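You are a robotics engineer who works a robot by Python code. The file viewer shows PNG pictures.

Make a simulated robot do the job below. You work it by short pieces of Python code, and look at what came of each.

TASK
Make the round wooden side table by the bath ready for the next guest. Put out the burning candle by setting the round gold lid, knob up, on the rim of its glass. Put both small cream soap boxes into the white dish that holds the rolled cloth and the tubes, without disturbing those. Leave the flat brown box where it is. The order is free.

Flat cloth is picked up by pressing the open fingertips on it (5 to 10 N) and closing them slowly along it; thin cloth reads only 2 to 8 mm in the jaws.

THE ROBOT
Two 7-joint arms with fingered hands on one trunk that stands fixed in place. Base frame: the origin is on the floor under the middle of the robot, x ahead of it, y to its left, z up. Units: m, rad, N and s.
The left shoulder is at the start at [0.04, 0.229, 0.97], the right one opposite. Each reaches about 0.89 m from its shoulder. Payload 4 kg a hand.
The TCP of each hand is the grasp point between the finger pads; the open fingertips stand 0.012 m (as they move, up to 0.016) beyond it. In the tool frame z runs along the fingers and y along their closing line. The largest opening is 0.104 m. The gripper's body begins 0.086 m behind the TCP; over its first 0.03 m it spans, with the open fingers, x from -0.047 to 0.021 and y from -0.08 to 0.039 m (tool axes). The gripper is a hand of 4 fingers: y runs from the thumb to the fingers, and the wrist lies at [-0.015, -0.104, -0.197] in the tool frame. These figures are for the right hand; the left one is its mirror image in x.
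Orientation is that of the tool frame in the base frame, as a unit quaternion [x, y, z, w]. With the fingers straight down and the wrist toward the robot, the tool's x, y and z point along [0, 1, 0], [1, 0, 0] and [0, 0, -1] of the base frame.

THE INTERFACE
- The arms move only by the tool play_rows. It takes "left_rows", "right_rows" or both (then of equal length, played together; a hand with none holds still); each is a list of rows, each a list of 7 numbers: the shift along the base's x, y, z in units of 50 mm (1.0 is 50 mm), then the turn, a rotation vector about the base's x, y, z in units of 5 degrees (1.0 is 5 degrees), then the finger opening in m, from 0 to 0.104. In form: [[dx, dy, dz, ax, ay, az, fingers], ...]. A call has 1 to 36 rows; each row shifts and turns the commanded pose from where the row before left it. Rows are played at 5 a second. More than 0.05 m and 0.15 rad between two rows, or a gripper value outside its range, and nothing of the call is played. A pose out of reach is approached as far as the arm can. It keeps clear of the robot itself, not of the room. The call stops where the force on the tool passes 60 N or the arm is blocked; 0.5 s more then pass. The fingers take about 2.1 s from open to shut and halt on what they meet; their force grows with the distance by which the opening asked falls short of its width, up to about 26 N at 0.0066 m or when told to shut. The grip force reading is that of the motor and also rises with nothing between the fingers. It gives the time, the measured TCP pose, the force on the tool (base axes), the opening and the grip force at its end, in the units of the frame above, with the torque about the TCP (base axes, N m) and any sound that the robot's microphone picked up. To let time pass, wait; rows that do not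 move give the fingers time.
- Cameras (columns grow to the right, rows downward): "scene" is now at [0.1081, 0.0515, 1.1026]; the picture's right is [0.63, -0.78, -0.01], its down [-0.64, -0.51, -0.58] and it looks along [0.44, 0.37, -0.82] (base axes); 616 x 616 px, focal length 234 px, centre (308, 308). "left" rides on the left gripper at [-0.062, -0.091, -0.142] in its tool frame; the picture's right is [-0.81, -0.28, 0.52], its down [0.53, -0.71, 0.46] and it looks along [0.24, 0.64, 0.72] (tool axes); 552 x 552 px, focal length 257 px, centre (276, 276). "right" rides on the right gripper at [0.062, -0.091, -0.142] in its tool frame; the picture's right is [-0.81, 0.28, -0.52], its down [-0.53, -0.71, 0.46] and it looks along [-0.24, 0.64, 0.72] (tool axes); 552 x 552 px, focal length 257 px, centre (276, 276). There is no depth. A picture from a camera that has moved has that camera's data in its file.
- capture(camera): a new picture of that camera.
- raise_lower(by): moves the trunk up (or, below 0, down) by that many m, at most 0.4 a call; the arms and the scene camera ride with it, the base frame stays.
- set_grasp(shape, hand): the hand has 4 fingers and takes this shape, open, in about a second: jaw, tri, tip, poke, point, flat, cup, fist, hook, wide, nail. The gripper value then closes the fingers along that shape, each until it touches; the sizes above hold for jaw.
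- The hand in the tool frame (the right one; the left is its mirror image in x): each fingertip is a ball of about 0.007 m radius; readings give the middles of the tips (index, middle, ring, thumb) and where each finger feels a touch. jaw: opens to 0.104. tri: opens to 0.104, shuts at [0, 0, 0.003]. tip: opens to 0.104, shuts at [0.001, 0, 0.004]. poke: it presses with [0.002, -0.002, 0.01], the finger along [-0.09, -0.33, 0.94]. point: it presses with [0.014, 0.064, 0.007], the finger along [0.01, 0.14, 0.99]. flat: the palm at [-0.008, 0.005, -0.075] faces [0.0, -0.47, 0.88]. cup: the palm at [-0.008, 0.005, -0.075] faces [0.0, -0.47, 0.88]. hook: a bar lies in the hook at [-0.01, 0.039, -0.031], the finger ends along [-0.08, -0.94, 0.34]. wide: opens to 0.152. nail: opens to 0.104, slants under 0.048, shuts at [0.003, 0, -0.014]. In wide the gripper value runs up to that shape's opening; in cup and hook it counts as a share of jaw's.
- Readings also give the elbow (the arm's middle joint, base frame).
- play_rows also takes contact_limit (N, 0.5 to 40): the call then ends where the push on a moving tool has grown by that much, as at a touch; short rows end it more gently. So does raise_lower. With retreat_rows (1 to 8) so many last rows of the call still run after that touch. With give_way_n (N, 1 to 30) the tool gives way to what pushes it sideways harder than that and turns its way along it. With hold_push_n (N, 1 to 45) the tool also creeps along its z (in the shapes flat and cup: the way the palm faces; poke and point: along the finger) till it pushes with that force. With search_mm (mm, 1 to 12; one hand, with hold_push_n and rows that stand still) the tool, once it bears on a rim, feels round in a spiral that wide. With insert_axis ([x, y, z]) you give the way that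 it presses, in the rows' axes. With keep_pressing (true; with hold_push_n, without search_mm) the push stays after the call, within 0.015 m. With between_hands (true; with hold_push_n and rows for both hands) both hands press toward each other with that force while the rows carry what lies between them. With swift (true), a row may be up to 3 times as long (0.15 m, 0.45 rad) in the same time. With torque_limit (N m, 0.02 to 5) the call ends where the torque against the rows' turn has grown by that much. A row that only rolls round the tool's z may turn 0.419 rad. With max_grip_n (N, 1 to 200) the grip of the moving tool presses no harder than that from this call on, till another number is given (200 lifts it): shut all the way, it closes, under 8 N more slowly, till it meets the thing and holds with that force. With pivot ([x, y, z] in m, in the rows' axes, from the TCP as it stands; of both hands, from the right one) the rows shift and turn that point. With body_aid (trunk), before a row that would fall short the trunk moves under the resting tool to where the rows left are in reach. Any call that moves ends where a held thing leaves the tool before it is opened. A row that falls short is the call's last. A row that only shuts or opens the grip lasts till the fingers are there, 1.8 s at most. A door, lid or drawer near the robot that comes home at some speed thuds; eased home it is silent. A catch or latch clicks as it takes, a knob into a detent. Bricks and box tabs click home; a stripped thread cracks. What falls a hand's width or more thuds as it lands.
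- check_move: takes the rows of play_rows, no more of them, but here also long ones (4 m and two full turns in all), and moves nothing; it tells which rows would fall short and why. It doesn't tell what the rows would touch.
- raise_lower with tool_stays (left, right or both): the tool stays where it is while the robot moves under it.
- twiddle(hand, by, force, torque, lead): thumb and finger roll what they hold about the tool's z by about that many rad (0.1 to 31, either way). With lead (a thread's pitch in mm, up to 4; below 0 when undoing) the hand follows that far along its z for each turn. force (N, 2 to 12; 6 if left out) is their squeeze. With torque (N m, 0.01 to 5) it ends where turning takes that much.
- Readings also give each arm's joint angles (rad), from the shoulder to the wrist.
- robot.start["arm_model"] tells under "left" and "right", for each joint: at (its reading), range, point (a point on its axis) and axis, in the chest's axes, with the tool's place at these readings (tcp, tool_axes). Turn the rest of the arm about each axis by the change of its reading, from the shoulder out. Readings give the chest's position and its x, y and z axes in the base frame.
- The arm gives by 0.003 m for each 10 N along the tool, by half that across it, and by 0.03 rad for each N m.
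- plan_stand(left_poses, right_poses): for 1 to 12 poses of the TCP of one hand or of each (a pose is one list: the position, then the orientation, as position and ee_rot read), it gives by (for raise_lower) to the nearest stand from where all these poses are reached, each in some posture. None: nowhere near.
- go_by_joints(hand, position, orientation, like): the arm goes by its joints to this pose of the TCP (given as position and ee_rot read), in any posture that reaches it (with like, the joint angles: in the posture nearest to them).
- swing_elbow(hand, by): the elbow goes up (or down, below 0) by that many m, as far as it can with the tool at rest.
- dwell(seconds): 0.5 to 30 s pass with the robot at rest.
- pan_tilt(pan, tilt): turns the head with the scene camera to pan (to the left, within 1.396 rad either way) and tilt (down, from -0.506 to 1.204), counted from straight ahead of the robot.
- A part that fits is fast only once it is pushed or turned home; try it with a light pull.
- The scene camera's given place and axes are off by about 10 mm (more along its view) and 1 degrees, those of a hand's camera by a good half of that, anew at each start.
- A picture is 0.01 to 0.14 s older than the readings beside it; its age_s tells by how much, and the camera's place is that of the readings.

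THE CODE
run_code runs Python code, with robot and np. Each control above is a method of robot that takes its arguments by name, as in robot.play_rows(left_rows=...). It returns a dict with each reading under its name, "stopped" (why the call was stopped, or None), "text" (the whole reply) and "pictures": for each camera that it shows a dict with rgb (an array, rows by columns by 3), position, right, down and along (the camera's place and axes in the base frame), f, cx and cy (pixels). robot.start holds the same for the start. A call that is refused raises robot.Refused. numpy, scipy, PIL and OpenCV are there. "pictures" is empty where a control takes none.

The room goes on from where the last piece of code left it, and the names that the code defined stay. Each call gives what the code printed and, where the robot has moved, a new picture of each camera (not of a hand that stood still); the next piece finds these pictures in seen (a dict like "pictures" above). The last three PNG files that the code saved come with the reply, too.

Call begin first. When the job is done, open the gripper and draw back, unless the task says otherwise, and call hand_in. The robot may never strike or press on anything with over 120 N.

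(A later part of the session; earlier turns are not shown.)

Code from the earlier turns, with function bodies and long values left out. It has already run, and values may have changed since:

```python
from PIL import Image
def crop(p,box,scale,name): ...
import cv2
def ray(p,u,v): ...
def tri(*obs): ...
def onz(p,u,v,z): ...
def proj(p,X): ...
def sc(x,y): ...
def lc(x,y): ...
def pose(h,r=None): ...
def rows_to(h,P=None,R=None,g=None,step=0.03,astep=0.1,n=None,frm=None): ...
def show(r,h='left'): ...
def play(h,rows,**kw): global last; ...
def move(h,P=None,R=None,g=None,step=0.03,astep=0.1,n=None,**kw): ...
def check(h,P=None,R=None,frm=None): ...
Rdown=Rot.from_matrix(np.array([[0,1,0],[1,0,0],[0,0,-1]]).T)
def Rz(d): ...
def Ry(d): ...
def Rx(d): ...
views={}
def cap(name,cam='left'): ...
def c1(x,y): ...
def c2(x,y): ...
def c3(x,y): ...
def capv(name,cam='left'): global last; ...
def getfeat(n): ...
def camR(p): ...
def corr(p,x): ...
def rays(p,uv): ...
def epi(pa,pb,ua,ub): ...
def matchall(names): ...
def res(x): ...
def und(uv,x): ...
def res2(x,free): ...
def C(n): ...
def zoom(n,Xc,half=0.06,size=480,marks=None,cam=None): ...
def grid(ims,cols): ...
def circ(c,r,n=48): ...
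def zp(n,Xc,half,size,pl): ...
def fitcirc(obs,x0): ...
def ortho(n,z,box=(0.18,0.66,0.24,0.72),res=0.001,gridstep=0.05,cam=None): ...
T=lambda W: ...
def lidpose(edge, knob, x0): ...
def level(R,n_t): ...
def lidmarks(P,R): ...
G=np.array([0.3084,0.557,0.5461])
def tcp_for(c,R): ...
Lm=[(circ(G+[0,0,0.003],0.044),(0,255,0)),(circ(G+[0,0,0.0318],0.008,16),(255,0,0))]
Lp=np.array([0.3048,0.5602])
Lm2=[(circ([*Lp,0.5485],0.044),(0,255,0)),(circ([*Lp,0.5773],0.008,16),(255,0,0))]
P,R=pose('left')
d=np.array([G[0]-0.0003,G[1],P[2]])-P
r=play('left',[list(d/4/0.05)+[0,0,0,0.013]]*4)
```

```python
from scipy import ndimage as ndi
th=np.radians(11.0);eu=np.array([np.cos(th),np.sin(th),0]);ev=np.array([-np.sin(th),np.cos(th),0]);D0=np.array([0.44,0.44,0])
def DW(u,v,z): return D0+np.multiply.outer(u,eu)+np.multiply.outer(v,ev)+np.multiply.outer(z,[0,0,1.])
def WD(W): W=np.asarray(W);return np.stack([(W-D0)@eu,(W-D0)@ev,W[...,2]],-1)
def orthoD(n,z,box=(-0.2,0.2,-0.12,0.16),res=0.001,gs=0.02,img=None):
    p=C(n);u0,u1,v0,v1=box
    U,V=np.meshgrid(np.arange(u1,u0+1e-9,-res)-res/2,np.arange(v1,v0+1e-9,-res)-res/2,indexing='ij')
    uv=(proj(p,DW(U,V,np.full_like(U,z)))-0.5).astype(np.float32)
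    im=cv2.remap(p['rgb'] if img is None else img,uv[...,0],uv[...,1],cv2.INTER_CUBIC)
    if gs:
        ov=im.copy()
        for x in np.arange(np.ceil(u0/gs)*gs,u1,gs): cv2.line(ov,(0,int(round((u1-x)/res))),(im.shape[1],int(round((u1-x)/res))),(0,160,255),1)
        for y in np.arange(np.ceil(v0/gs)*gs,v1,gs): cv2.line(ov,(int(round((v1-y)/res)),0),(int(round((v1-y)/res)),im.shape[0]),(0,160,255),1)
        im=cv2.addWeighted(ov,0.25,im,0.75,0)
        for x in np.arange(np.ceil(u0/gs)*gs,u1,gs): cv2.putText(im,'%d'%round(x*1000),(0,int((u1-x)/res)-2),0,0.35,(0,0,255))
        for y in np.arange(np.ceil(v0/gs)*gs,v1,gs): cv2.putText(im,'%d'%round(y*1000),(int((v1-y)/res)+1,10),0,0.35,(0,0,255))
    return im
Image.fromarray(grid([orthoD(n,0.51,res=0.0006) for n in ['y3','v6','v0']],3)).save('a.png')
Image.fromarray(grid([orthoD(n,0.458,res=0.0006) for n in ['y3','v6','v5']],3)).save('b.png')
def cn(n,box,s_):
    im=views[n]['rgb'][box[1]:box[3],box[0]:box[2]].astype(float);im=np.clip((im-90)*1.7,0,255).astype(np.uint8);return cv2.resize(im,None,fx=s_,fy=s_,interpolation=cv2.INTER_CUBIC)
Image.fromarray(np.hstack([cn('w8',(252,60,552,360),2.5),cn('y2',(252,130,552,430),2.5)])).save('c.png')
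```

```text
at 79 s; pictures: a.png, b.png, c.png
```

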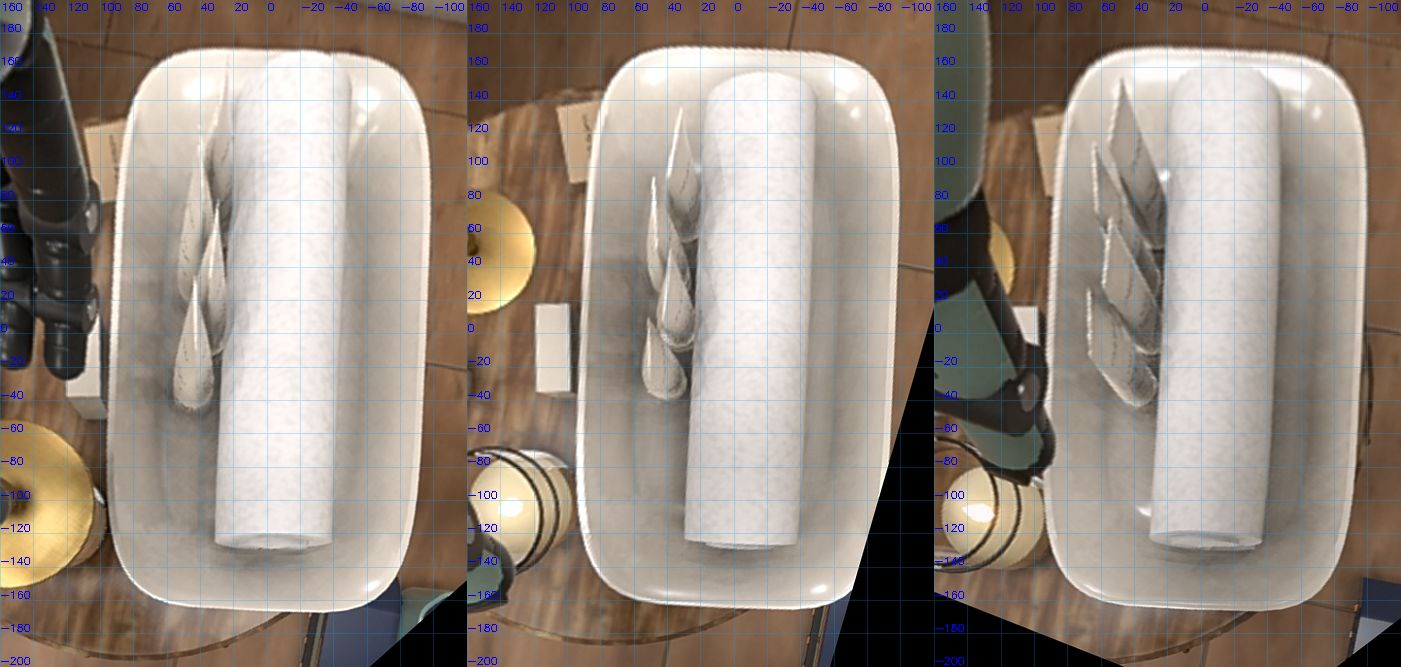

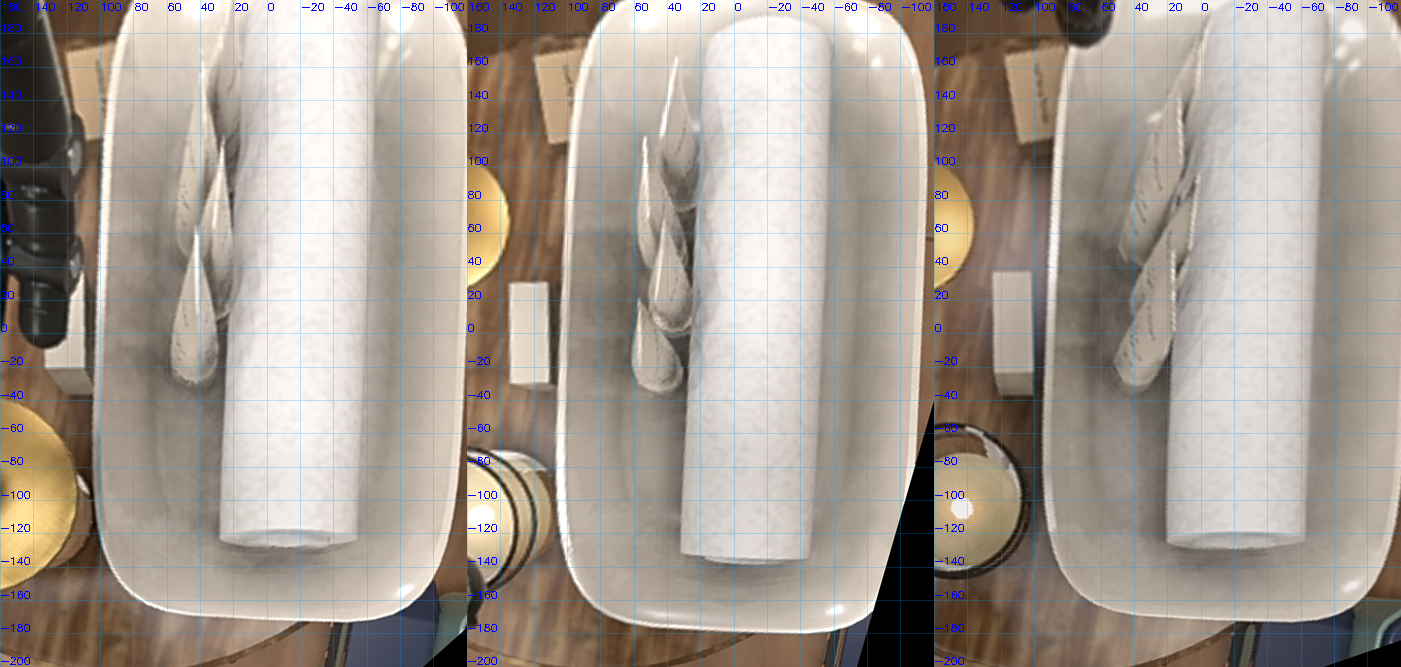

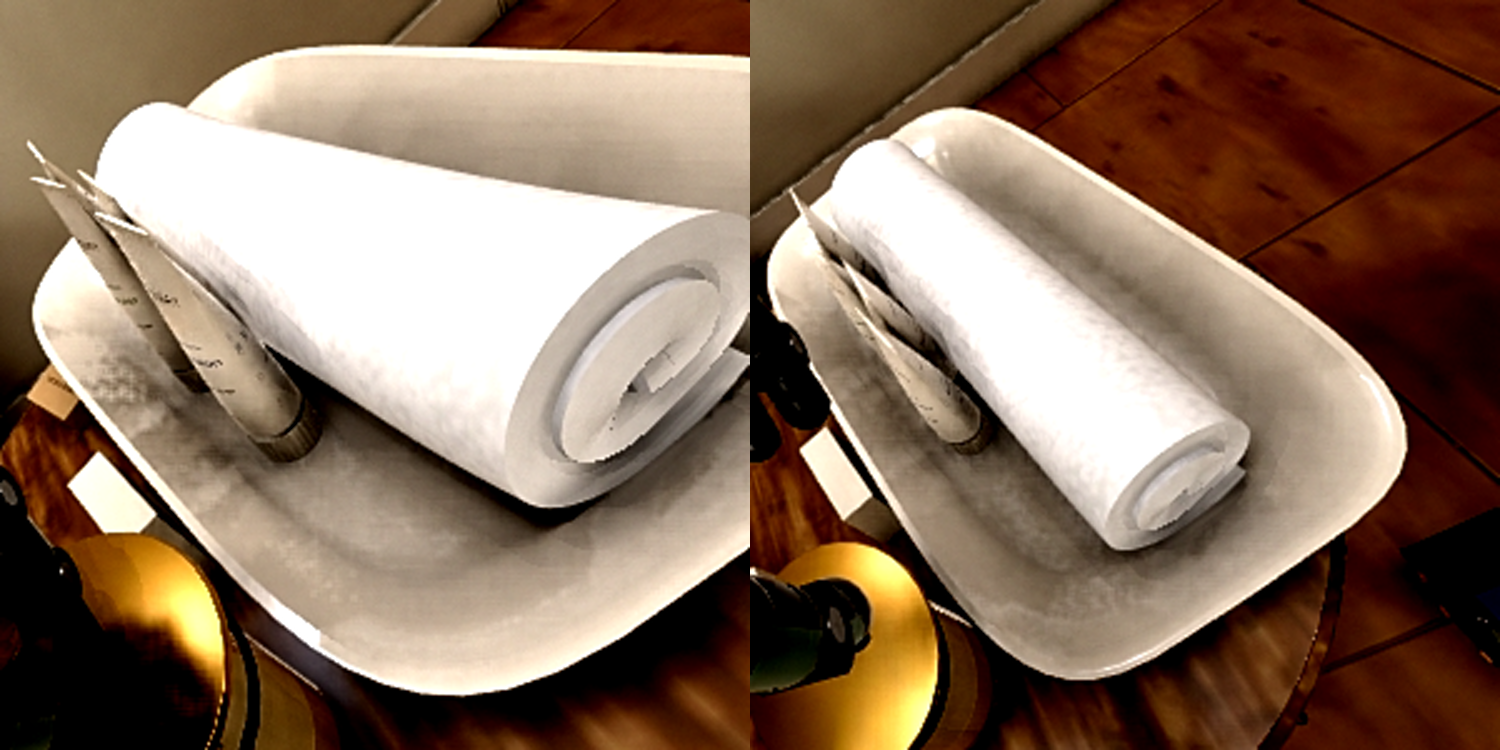

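```python
th=np.radians(9.4);eu=np.array([np.cos(th),np.sin(th),0]);ev=np.array([-np.sin(th),np.cos(th),0]);D0=np.array([0.44,0.44,0])+0.002*eu-0.001*ev
move('right',[0.46,0.16,0.68],Rx(10)*Rz(75)*Rdown)
Rd=Rz(9.4)*Rdown
move('left',[0.36,0.44,0.68],Ry(15)*Rdown,step=0.02);robot.dwell(seconds=0.5);capv('z1')
move('left',[0.33,0.42,0.63],Rd,step=0.02);robot.dwell(seconds=0.5);capv('z2')
Image.fromarray(np.hstack([cn('z1',(252,100,552,450),2.4),cn('z2',(252,100,552,450),2.4)])).save('c.png')
```

```text
t 80.5 stopped None pos [0.459, 0.1596, 0.6794] rot [0.126, 0.988, 0.086, -0.016] F [0.8, 0.4, -0.1] w 0.104 gf 0.0 elbow [0.3762, -0.2201, 1.0548]
t 81.8 stopped None pos [0.3607, 0.4396, 0.6788] rot [0.699, 0.702, -0.097, -0.091] F [0.0, -0.1, -0.3] w 0.0395 gf 0.0 elbow [-0.0005, 0.5589, 0.8715]
t 83.6 stopped None pos [0.3289, 0.4193, 0.6303] rot [0.649, 0.76, 0.003, 0.0] F [-0.7, 0.2, 0.6] w 0.0395 gf 0.1 elbow [-0.0933, 0.5021, 0.8024]
at 84 s; pictures: scene, right, left, c.png
```

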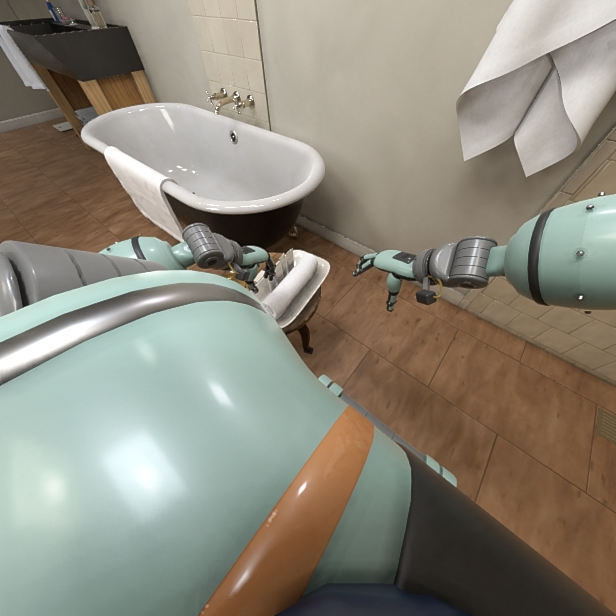

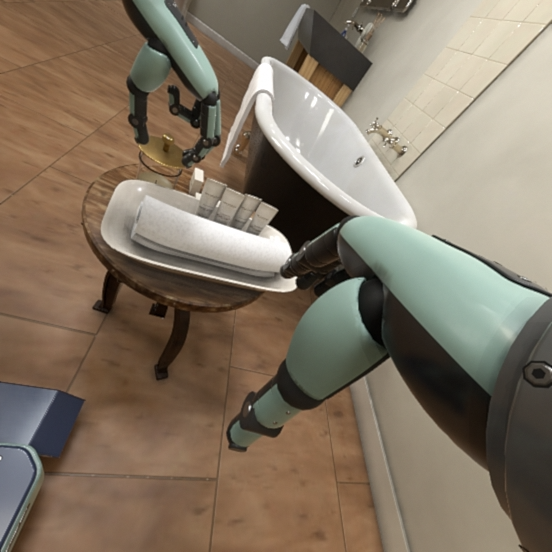

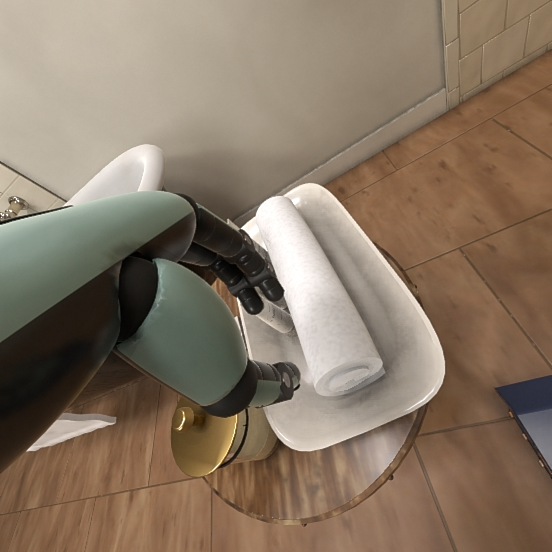

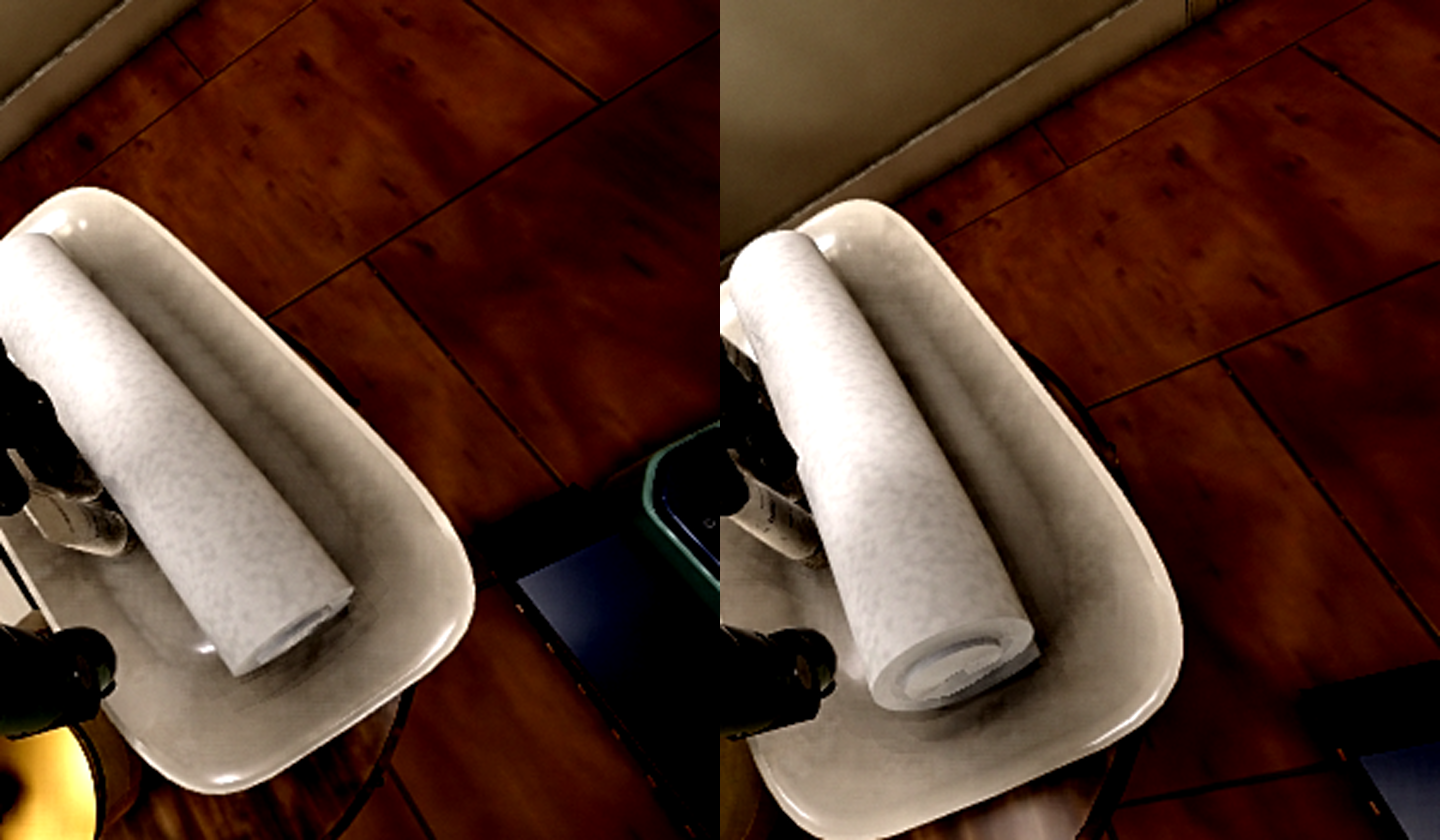

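```python
def sect(n,u,box=(-0.11,0.11,0.44,0.56),res=0.0004,gs=0.01,boost=True):
    p=C(n);v0,v1,z0,z1=box
    Zg,V=np.meshgrid(np.arange(z1,z0+1e-9,-res)-res/2,np.arange(v1,v0+1e-9,-res)-res/2,indexing='ij')
    uv=(proj(p,DW(np.full_like(V,u),V,Zg))-0.5).astype(np.float32)
    im=cv2.remap(p['rgb'],uv[...,0],uv[...,1],cv2.INTER_CUBIC)
    if boost: im=np.clip((im.astype(float)-70)*1.45,0,255).astype(np.uint8)
    ov=im.copy()
    for x in np.arange(z0,z1,gs): cv2.line(ov,(0,int(round((z1-x)/res))),(im.shape[1],int(round((z1-x)/res))),(0,160,255),1)
    for y in np.arange(v0,v1,gs): cv2.line(ov,(int(round((v1-y)/res)),0),(int(round((v1-y)/res)),im.shape[0]),(0,160,255),1)
    im=cv2.addWeighted(ov,0.2,im,0.8,0)
    for x in np.arange(z0,z1,gs*2): cv2.putText(im,'%d'%round(x*1000),(0,int((z1-x)/res)-2),0,0.35,(255,0,0))
    for y in np.arange(v0+gs,v1,gs*2): cv2.putText(im,'%d'%round(y*1000),(int((v1-y)/res)+1,10),0,0.35,(255,0,0))
    return im
Image.fromarray(grid([sect(n,-0.127) for n in ['z2','y2','w8','x4','x2','v0']],2)).save('a.png')
Image.fromarray(grid([orthoD(n,0.46,box=(-0.18,0.18,-0.12,0.12),res=0.0005,img=np.clip((views[n]['rgb'].astype(float)-80)*1.7,0,255).astype(np.uint8)) for n in ['z2','z1','y2']],3)).save('b.png')
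```

```text
at 84 s; pictures: a.png, b.png
```

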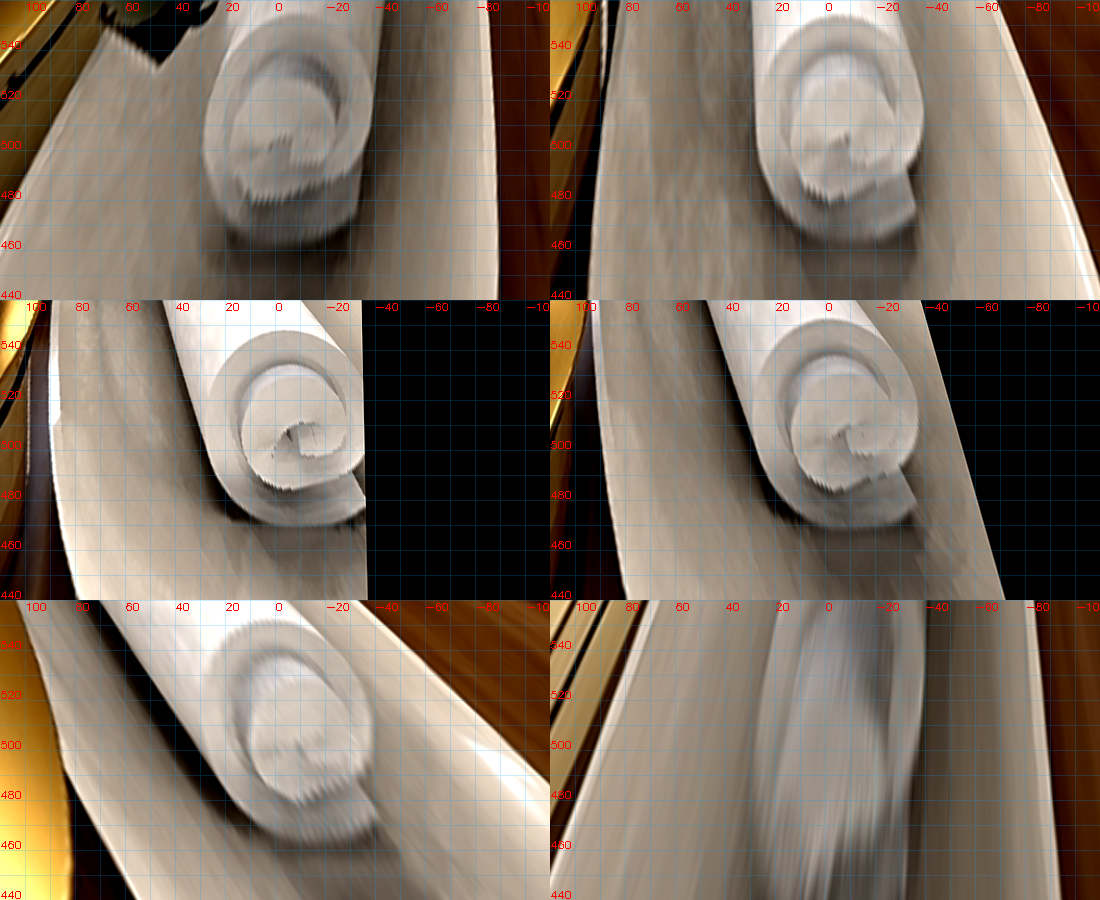

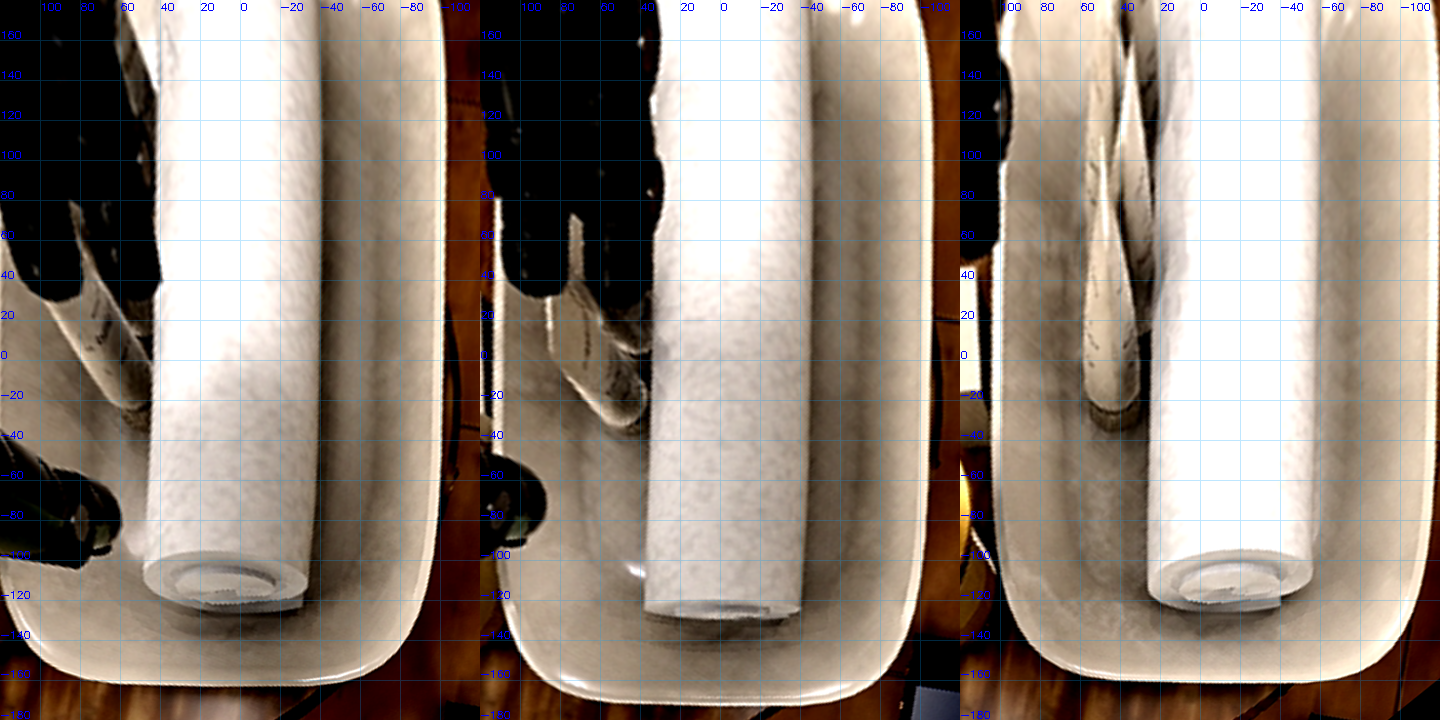

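```python
Tb=DW(-0.024,0.044,0.47)
Image.fromarray(grid([zoom(n,Tb,0.03,400,[(circ(DW(-0.024,0.044,z),0.012,24),c) for z,c in [(0.46,(255,0,0)),(0.475,(0,255,0))]])[0] for n in ['w6','w7','x1','x2','y2','z1','v3','v4','v7']],3)).save('a.png')
# plane sweep across the dish
def hp(n):
    g=views[n]['rgb'].astype(np.float32).mean(2);g=np.log(g+5);return ndi.gaussian_filter(g,1.0)-ndi.gaussian_filter(g,5)
def sweep(ns,vs,us,zs,win=8):
    H={n:hp(n) for n in ns};out=[]
    U,V=np.meshgrid(us,vs,indexing='ij')
    for z in zs:
        I=[]
        for n in ns:
            uv=(proj(C(n),DW(U,V,np.full_like(U,z)))-0.5).astype(np.float32)
            I.append(np.clip(cv2.remap(H[n],uv[...,0],uv[...,1],cv2.INTER_LINEAR),-0.03,0.03))
        sc_=0;k=0
        f=lambda a:ndi.uniform_filter1d(a.mean(0),win)
        for i in range(len(I)):
            for j in range(i):
                sc_=sc_+f(I[i]*I[j])/np.sqrt(f(I[i]**2)*f(I[j]**2)+1e-12);k+=1
        out.append(sc_/k)
    return np.array(out)
zs=np.arange(0.45,0.52,0.001)
vs=np.arange(-0.095,-0.035,0.001);o=sweep(['z1','z2','y2','y3','v0','v6'],vs,np.arange(-0.08,0.06,0.001),zs)
print([(round(v*1000),round(zs[o[:,i].argmax()],3),round(float(o[:,i].max()),2)) for i,v in enumerate(vs) if i%4==0])
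vs=np.arange(0.03,0.095,0.001);o=sweep(['z1','x1','y1','y2','y3','w7','w8','x4','v6','v5'],vs,np.arange(-0.1,-0.045,0.001),zs)
print([(round(v*1000),round(zs[o[:,i].argmax()],3),round(float(o[:,i].max()),2)) for i,v in enumerate(vs) if i%4==0])
```

```text
[(-95, np.float64(0.503), 0.99), (-91, np.float64(0.505), 0.94), (-87, np.float64(0.515), 0.93), (-83, np.float64(0.519), 0.86), (-79, np.float64(0.519), 0.68), (-75, np.float64(0.461), 0.81), (-71, np.float64(0.47), 0.94), (-67, np.float64(0.479), 0.88), (-63, np.float64(0.486), 0.47), (-59, np.float64(0.45), 0.03), (-55, np.float64(0.483), 0.15), (-51, np.float64(0.495), 0.66), (-47, np.float64(0.508), 0.89), (-43, np.float64(0.509), 0.93), (-39, np.float64(0.509), 0.93)]
[(30, np.float64(0.502), 1.0), (34, np.float64(0.504), 0.87), (38, np.float64(0.504), 0.46), (42, np.float64(0.482), 0.55), (46, np.float64(0.479), 0.77), (50, np.float64(0.475), 0.8), (54, np.float64(0.473), 0.73), (58, np.float64(0.473), 0.67), (62, np.float64(0.471), 0.72), (66, np.float64(0.471), 0.85), (70, np.float64(0.473), 0.83), (74, np.float64(0.478), 0.82), (78, np.float64(0.476), 0.87), (82, np.float64(0.476), 0.35), (86, np.float64(0.519), 0.09), (90, np.float64(0.507), 0.45), (94, np.float64(0.503), 0.74)]
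at 84 s; pictures: a.png
```

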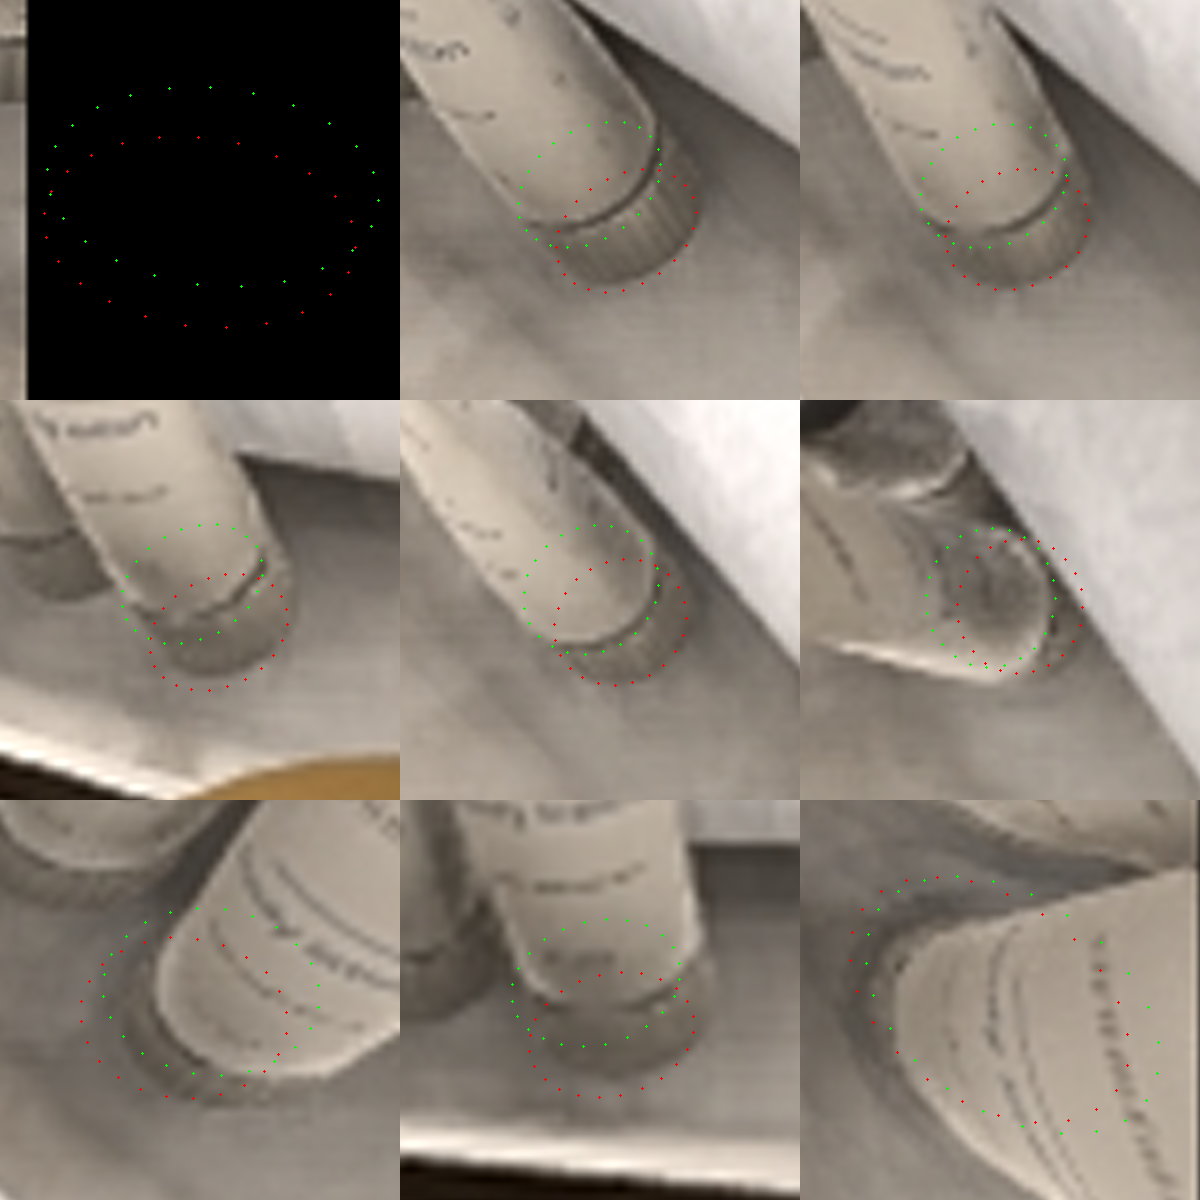

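```python
print(views['r4']['position'], robot.capture(camera='right')['pictures']['right']['position'])
move('left',[0.39,0.38,0.72],Rdown,step=0.02)
last=robot.set_grasp(shape='tip',hand='left')
play('left',[[0,0,0,0,0,0,0.064]]*2)
move('right',[0.46,0.20,0.68],Rx(20)*Rz(85)*Rdown)
robot.dwell(seconds=0.5)
p=capv('h1','right'); print(p['position'],last['left_fingertips'])
def toolplane(p,P,R,x=0.0,res=0.0004,box=(-0.13,0.09,-0.18,0.03)):
    y0,y1,z0,z1=box
    Zg,Y=np.meshgrid(np.arange(z0,z1,res)+res/2,np.arange(y0,y1,res)+res/2,indexing='ij')
    W=P+R.apply(np.stack([np.full_like(Y,x),Y,Zg],-1).reshape(-1,3)).reshape(Y.shape+(3,))
    uv=(proj(p,W)-0.5).astype(np.float32);im=cv2.remap(p['rgb'],uv[...,0],uv[...,1],cv2.INTER_CUBIC)
    im=cv2.resize(im,None,fx=1.6,fy=1.6);r_=res/1.6;ov=im.copy()
    for z in np.arange(z0,z1,0.01): cv2.line(ov,(0,int((z-z0)/r_)),(im.shape[1],int((z-z0)/r_)),(0,160,255),1)
    for y in np.arange(y0,y1,0.01): cv2.line(ov,(int((y-y0)/r_),0),(int((y-y0)/r_),im.shape[0]),(0,160,255),1)
    im=cv2.addWeighted(ov,0.3,im,0.7,0)
    for z in np.arange(z0,z1,0.01): cv2.putText(im,'%d'%round(z*1000),(0,int((z-z0)/r_)),0,0.4,(255,0,0))
    for y in np.arange(y0,y1,0.01): cv2.putText(im,'%d'%round(y*1000),(int((y-y0)/r_),10),0,0.35,(255,0,0))
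    for t in last['left_fingertips']: cv2.circle(im,(int((t[1]-y0)/r_),int((t[2]-z0)/r_)),int(0.007/r_),(255,0,0),1)
    return im
Image.fromarray(toolplane(p,*pose('left'))).save('a.png')
```

```text
[0.2877 0.1304 0.7545] [0.3761 0.0638 0.8085]
t 85.7 stopped None pos [0.3902, 0.3808, 0.7204] rot [0.706, 0.708, 0.0, -0.002] F [0.6, -0.2, -0.1] w 0.0395 gf 0.0 elbow [0.007, 0.5539, 0.8607]
t 88.0 stopped None pos [0.3902, 0.3808, 0.7202] rot [0.706, 0.708, 0.0, -0.002] F [0.4, -0.8, 0.2] w 0.0649 gf 0.0 elbow [0.0077, 0.5546, 0.8555]
t 89.1 stopped None pos [0.459, 0.2003, 0.6818] rot [0.044, 0.984, 0.175, -0.003] F [0.6, 0.5, 0.7] w 0.104 gf 0.0 elbow [0.3803, -0.2149, 1.0243]
[0.3867 0.0697 0.7867] [[0.0002, 0.039, 0.0039], [0.0092, -0.0042, -0.0467], [0.0258, -0.0067, -0.0546], [0.0002, -0.0401, 0.002]]
at 90 s; pictures: scene, right, left, a.png
```

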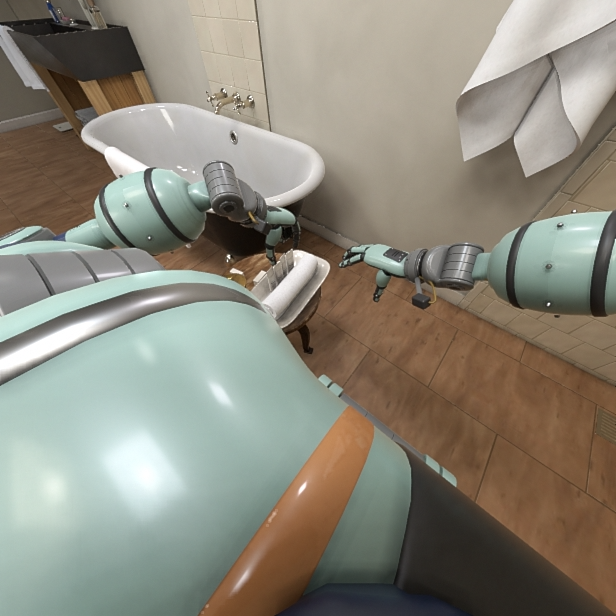

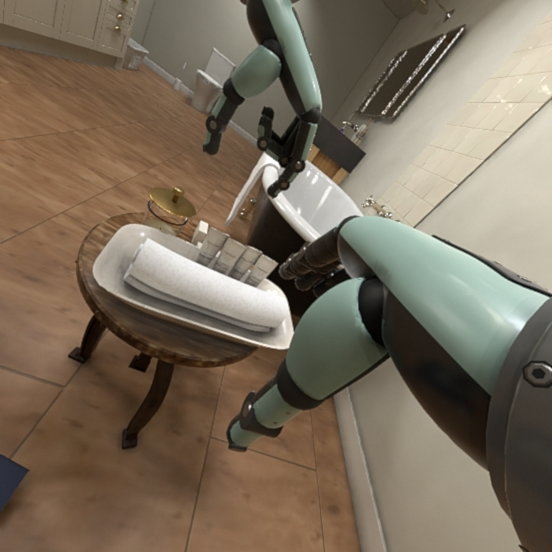

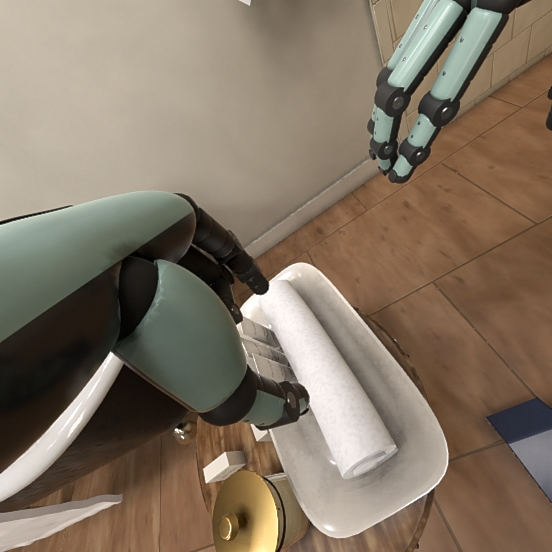

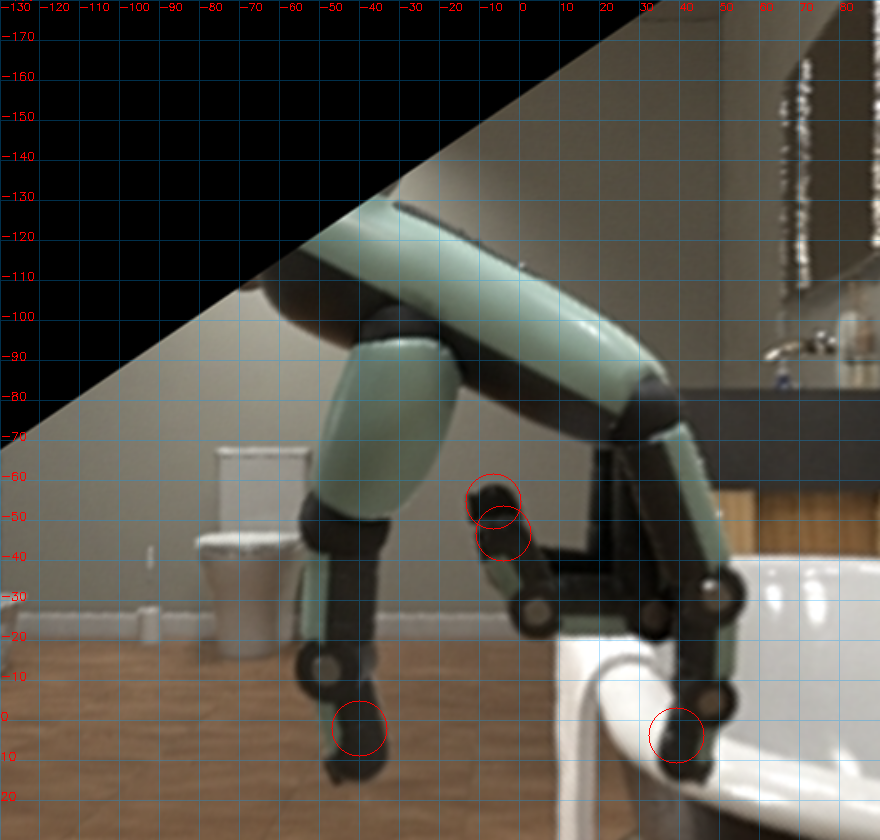

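```python
capv('z3')
Image.fromarray(grid([orthoD(n,0.507,box=(-0.18,0.18,-0.12,0.06),res=0.0004,gs=0.01,img=np.clip((views[n]['rgb'].astype(float)-80)*1.5,0,255).astype(np.uint8)) for n in ['z2','z1','z3']],3)).save('b.png')
def Rh(yaw,roll=12,pitch=0): return Rz(yaw)*Rx(roll)*Ry(pitch)*Rdown
print(Rh(0).apply([0,0,-1]),Rh(0,0,7).apply([0,0,-1]))
A0=np.array([0.37645,0.63755,0.4917]);B0=np.array([0.4108,0.5483,0.5012])
print(WD(A0),WD(B0))
r=robot.plan_stand(left_poses=[list(map(float,P))+list(map(float,R.as_quat())) for P,R in [(A0-[0,0,0.01],Rh(99.4)),(B0-[0,0,0.01],Rh(11.7,12,7)),(DW(0.05,-0.054,0.503),Rh(9.4)),(DW(-0.043,-0.054,0.512),Rh(9.4,12,7))]]);print(r['text'])
check('left',A0+[0,0,0.15],Rh(99.4))
check('left',A0-[0,0,0.01],Rh(99.4))
check('left',DW(0.05,-0.054,0.503),Rh(9.4))
```

```text
[ 0.     -0.2079  0.9781] [0.1219 0.     0.9925]
[-0.0324  0.2063  0.4917] [-0.0131  0.1126  0.5012]
by: -0.1
every row is in reach
left fingertips at the last pose, as now bent (base frame): [[0.37, 0.676, 0.638], [0.378, 0.634, 0.69], [0.365, 0.629, 0.701], [0.383, 0.598, 0.639]]
every row is in reach
left fingertips at the last pose, as now bent (base frame): [[0.37, 0.676, 0.478], [0.378, 0.634, 0.53], [0.365, 0.629, 0.541], [0.383, 0.598, 0.479]]
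every row is in reach
left fingertips at the last pose, as now bent (base frame): [[0.539, 0.401, 0.499], [0.496, 0.393, 0.551], [0.491, 0.406, 0.562], [0.461, 0.389, 0.5]]
at 90 s; pictures: scene, b.png
```

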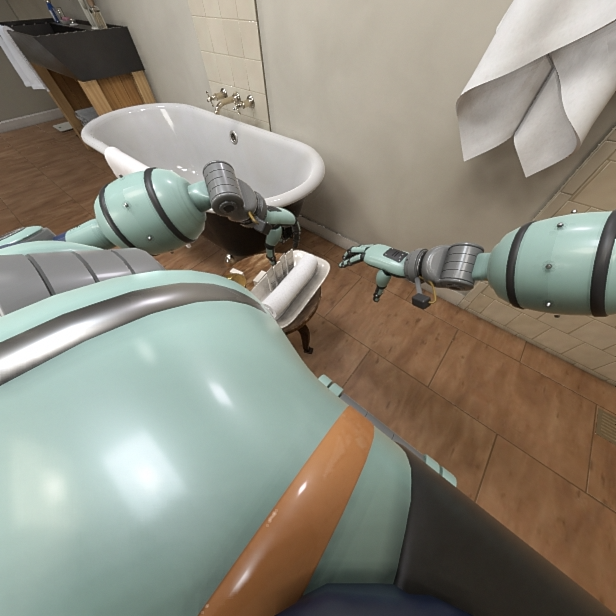

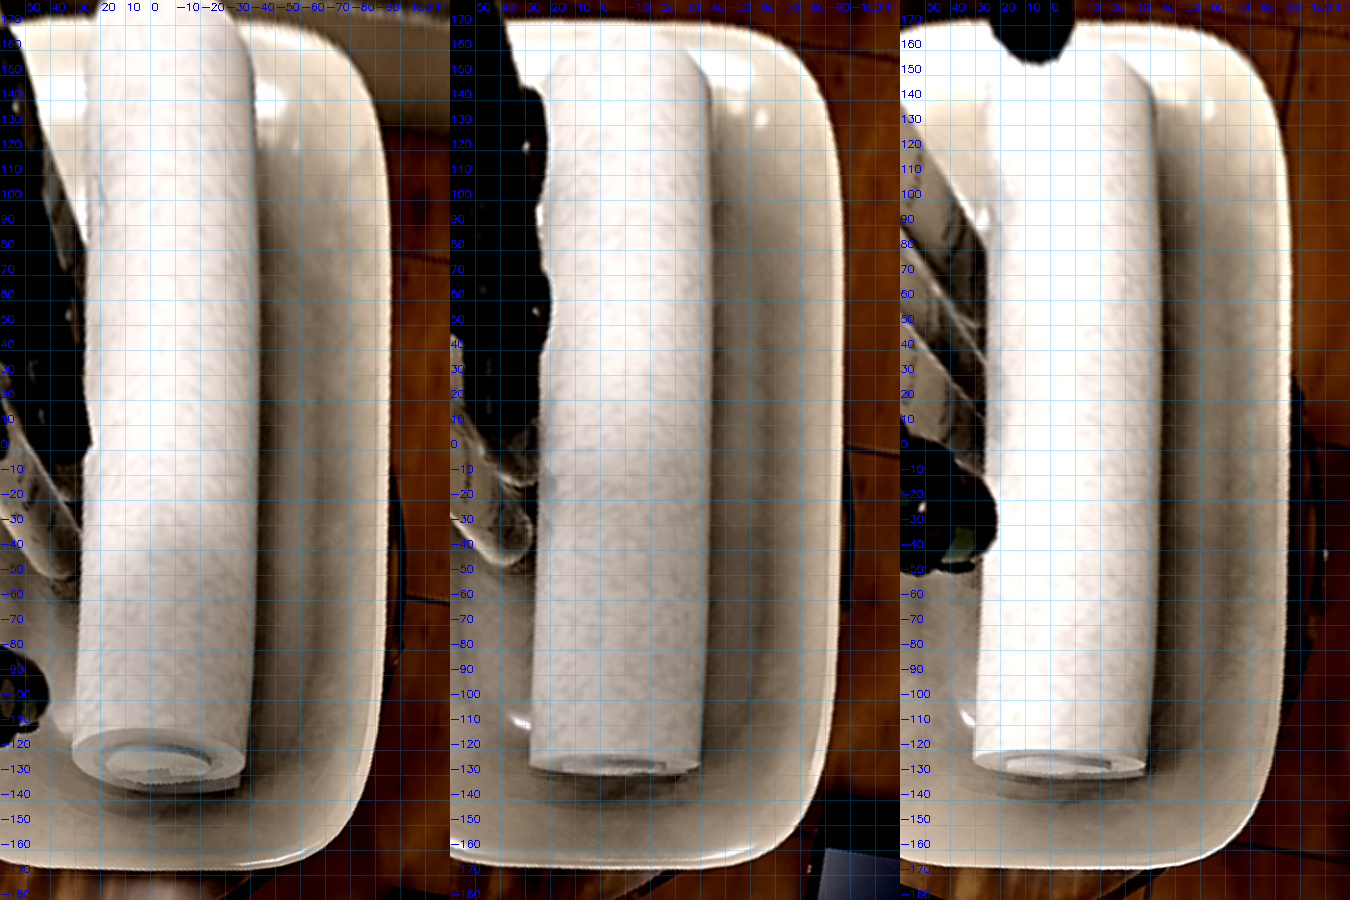

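```python
move('right',[0.47,0.15,0.68],Rx(15)*Rz(80)*Rdown)
RA=Rh(99.4)
move('left',[0.385,0.60,0.70],Rh(50),step=0.02,g=0.066)
move('left',A0+[0,0,0.15],RA,step=0.02)
robot.dwell(seconds=0.5);capv('a1');capv('ra1','right')
print(last['left_joint angles'])
def boxmarks(c,yaw,L,Wd,Hh,col=(0,255,0)):
    a=Rz(yaw).apply([1,0,0]);b=Rz(yaw).apply([0,1,0]);t=np.linspace(-1,1,9)[:,None];out=[]
    for s_ in(-1,1):
        out+=[c+a*t*L/2+b*s_*Wd/2,c+b*t[::2]*Wd/2+a*s_*L/2]
        for s2 in(-1,1): out.append(c+a*s_*L/2+b*s2*Wd/2+np.array([0,0,-Hh])*(t[::2]+1)/2)
    return [(np.vstack(out),col)]
mA=boxmarks(A0,99.4,0.0464,0.018,0.0417);mB=boxmarks(B0,11.7,0.0535,0.0203,0.051)
Image.fromarray(zoom('a1',A0,0.05,700,mA+mB)[0]).save('a.png')
```

```text
t 90.5 stopped None pos [0.4703, 0.149, 0.6792] rot [0.09, 0.987, 0.131, -0.013] F [-0.3, 0.4, -0.1] w 0.104 gf 0.1 elbow [0.3766, -0.2362, 1.0501]
t 93.4 stopped None pos [0.3839, 0.6015, 0.6997] rot [0.34, 0.935, 0.035, -0.095] F [-0.7, -0.5, 0.2] w 0.0662 gf 0.0 elbow [0.0163, 0.5595, 0.8691]
t 96.2 stopped None pos [0.3776, 0.6365, 0.6435] rot [-0.079, 0.991, -0.006, -0.109] F [0.2, -0.6, -0.2] w 0.0662 gf 0.0 elbow [0.0931, 0.5471, 0.8466]
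[0.192, 1.199, -0.201, 1.627, 0.602, -1.923, 1.669]
at 97 s; pictures: scene, right, left, a.png
```

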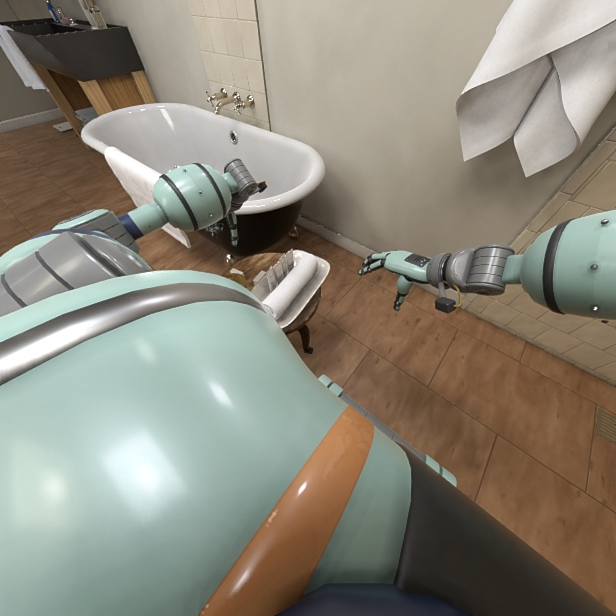

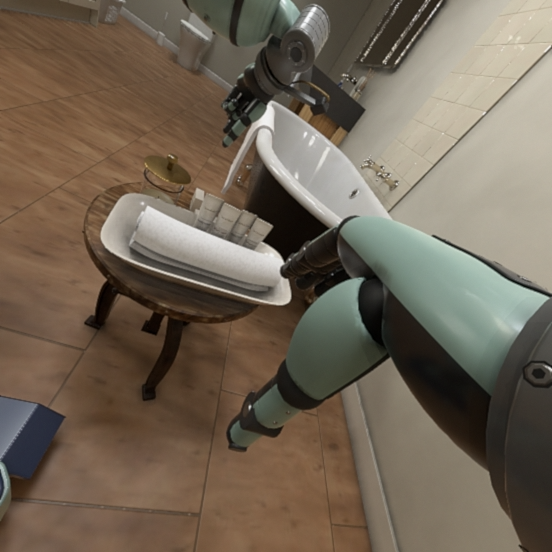

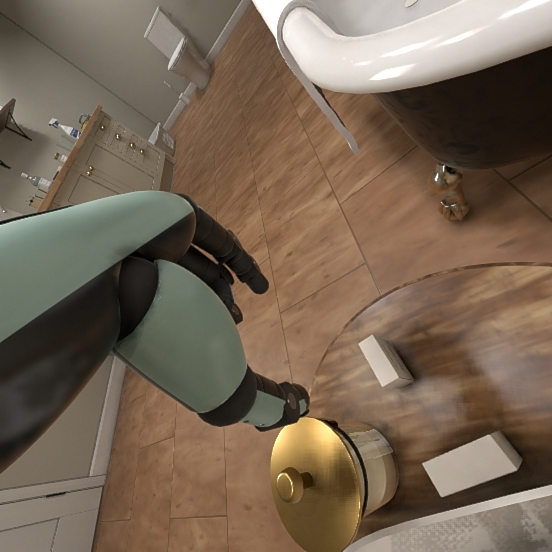

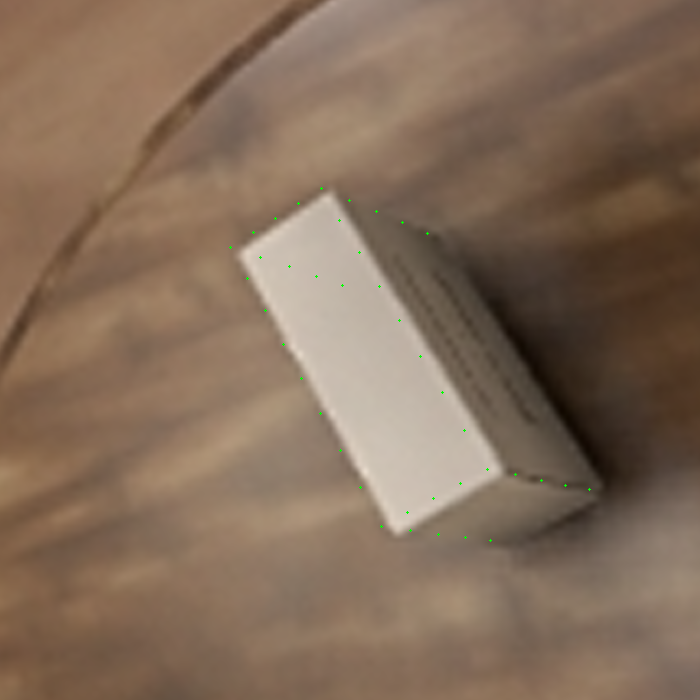

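```python
move('left',A0+[0,0,0.045],RA,step=0.012,contact_limit=4)
robot.dwell(seconds=0.5);capv('a2');capv('ra2','right')
Image.fromarray(np.hstack([zoom('a2',A0,0.05,700,mA+mB)[0],zoom('ra2',[0.36,0.55,0.58],0.17,700,cam=views['ra2'])[0]])).save('a.png')
```

```text
t 101.5 stopped None pos [0.3764, 0.6367, 0.536] rot [-0.083, 0.992, -0.008, -0.1] F [-0.5, 0.3, 0.0] w 0.0662 gf 0.1 elbow [0.0956, 0.5248, 0.7963]
at 102 s; pictures: scene, left, a.png
```

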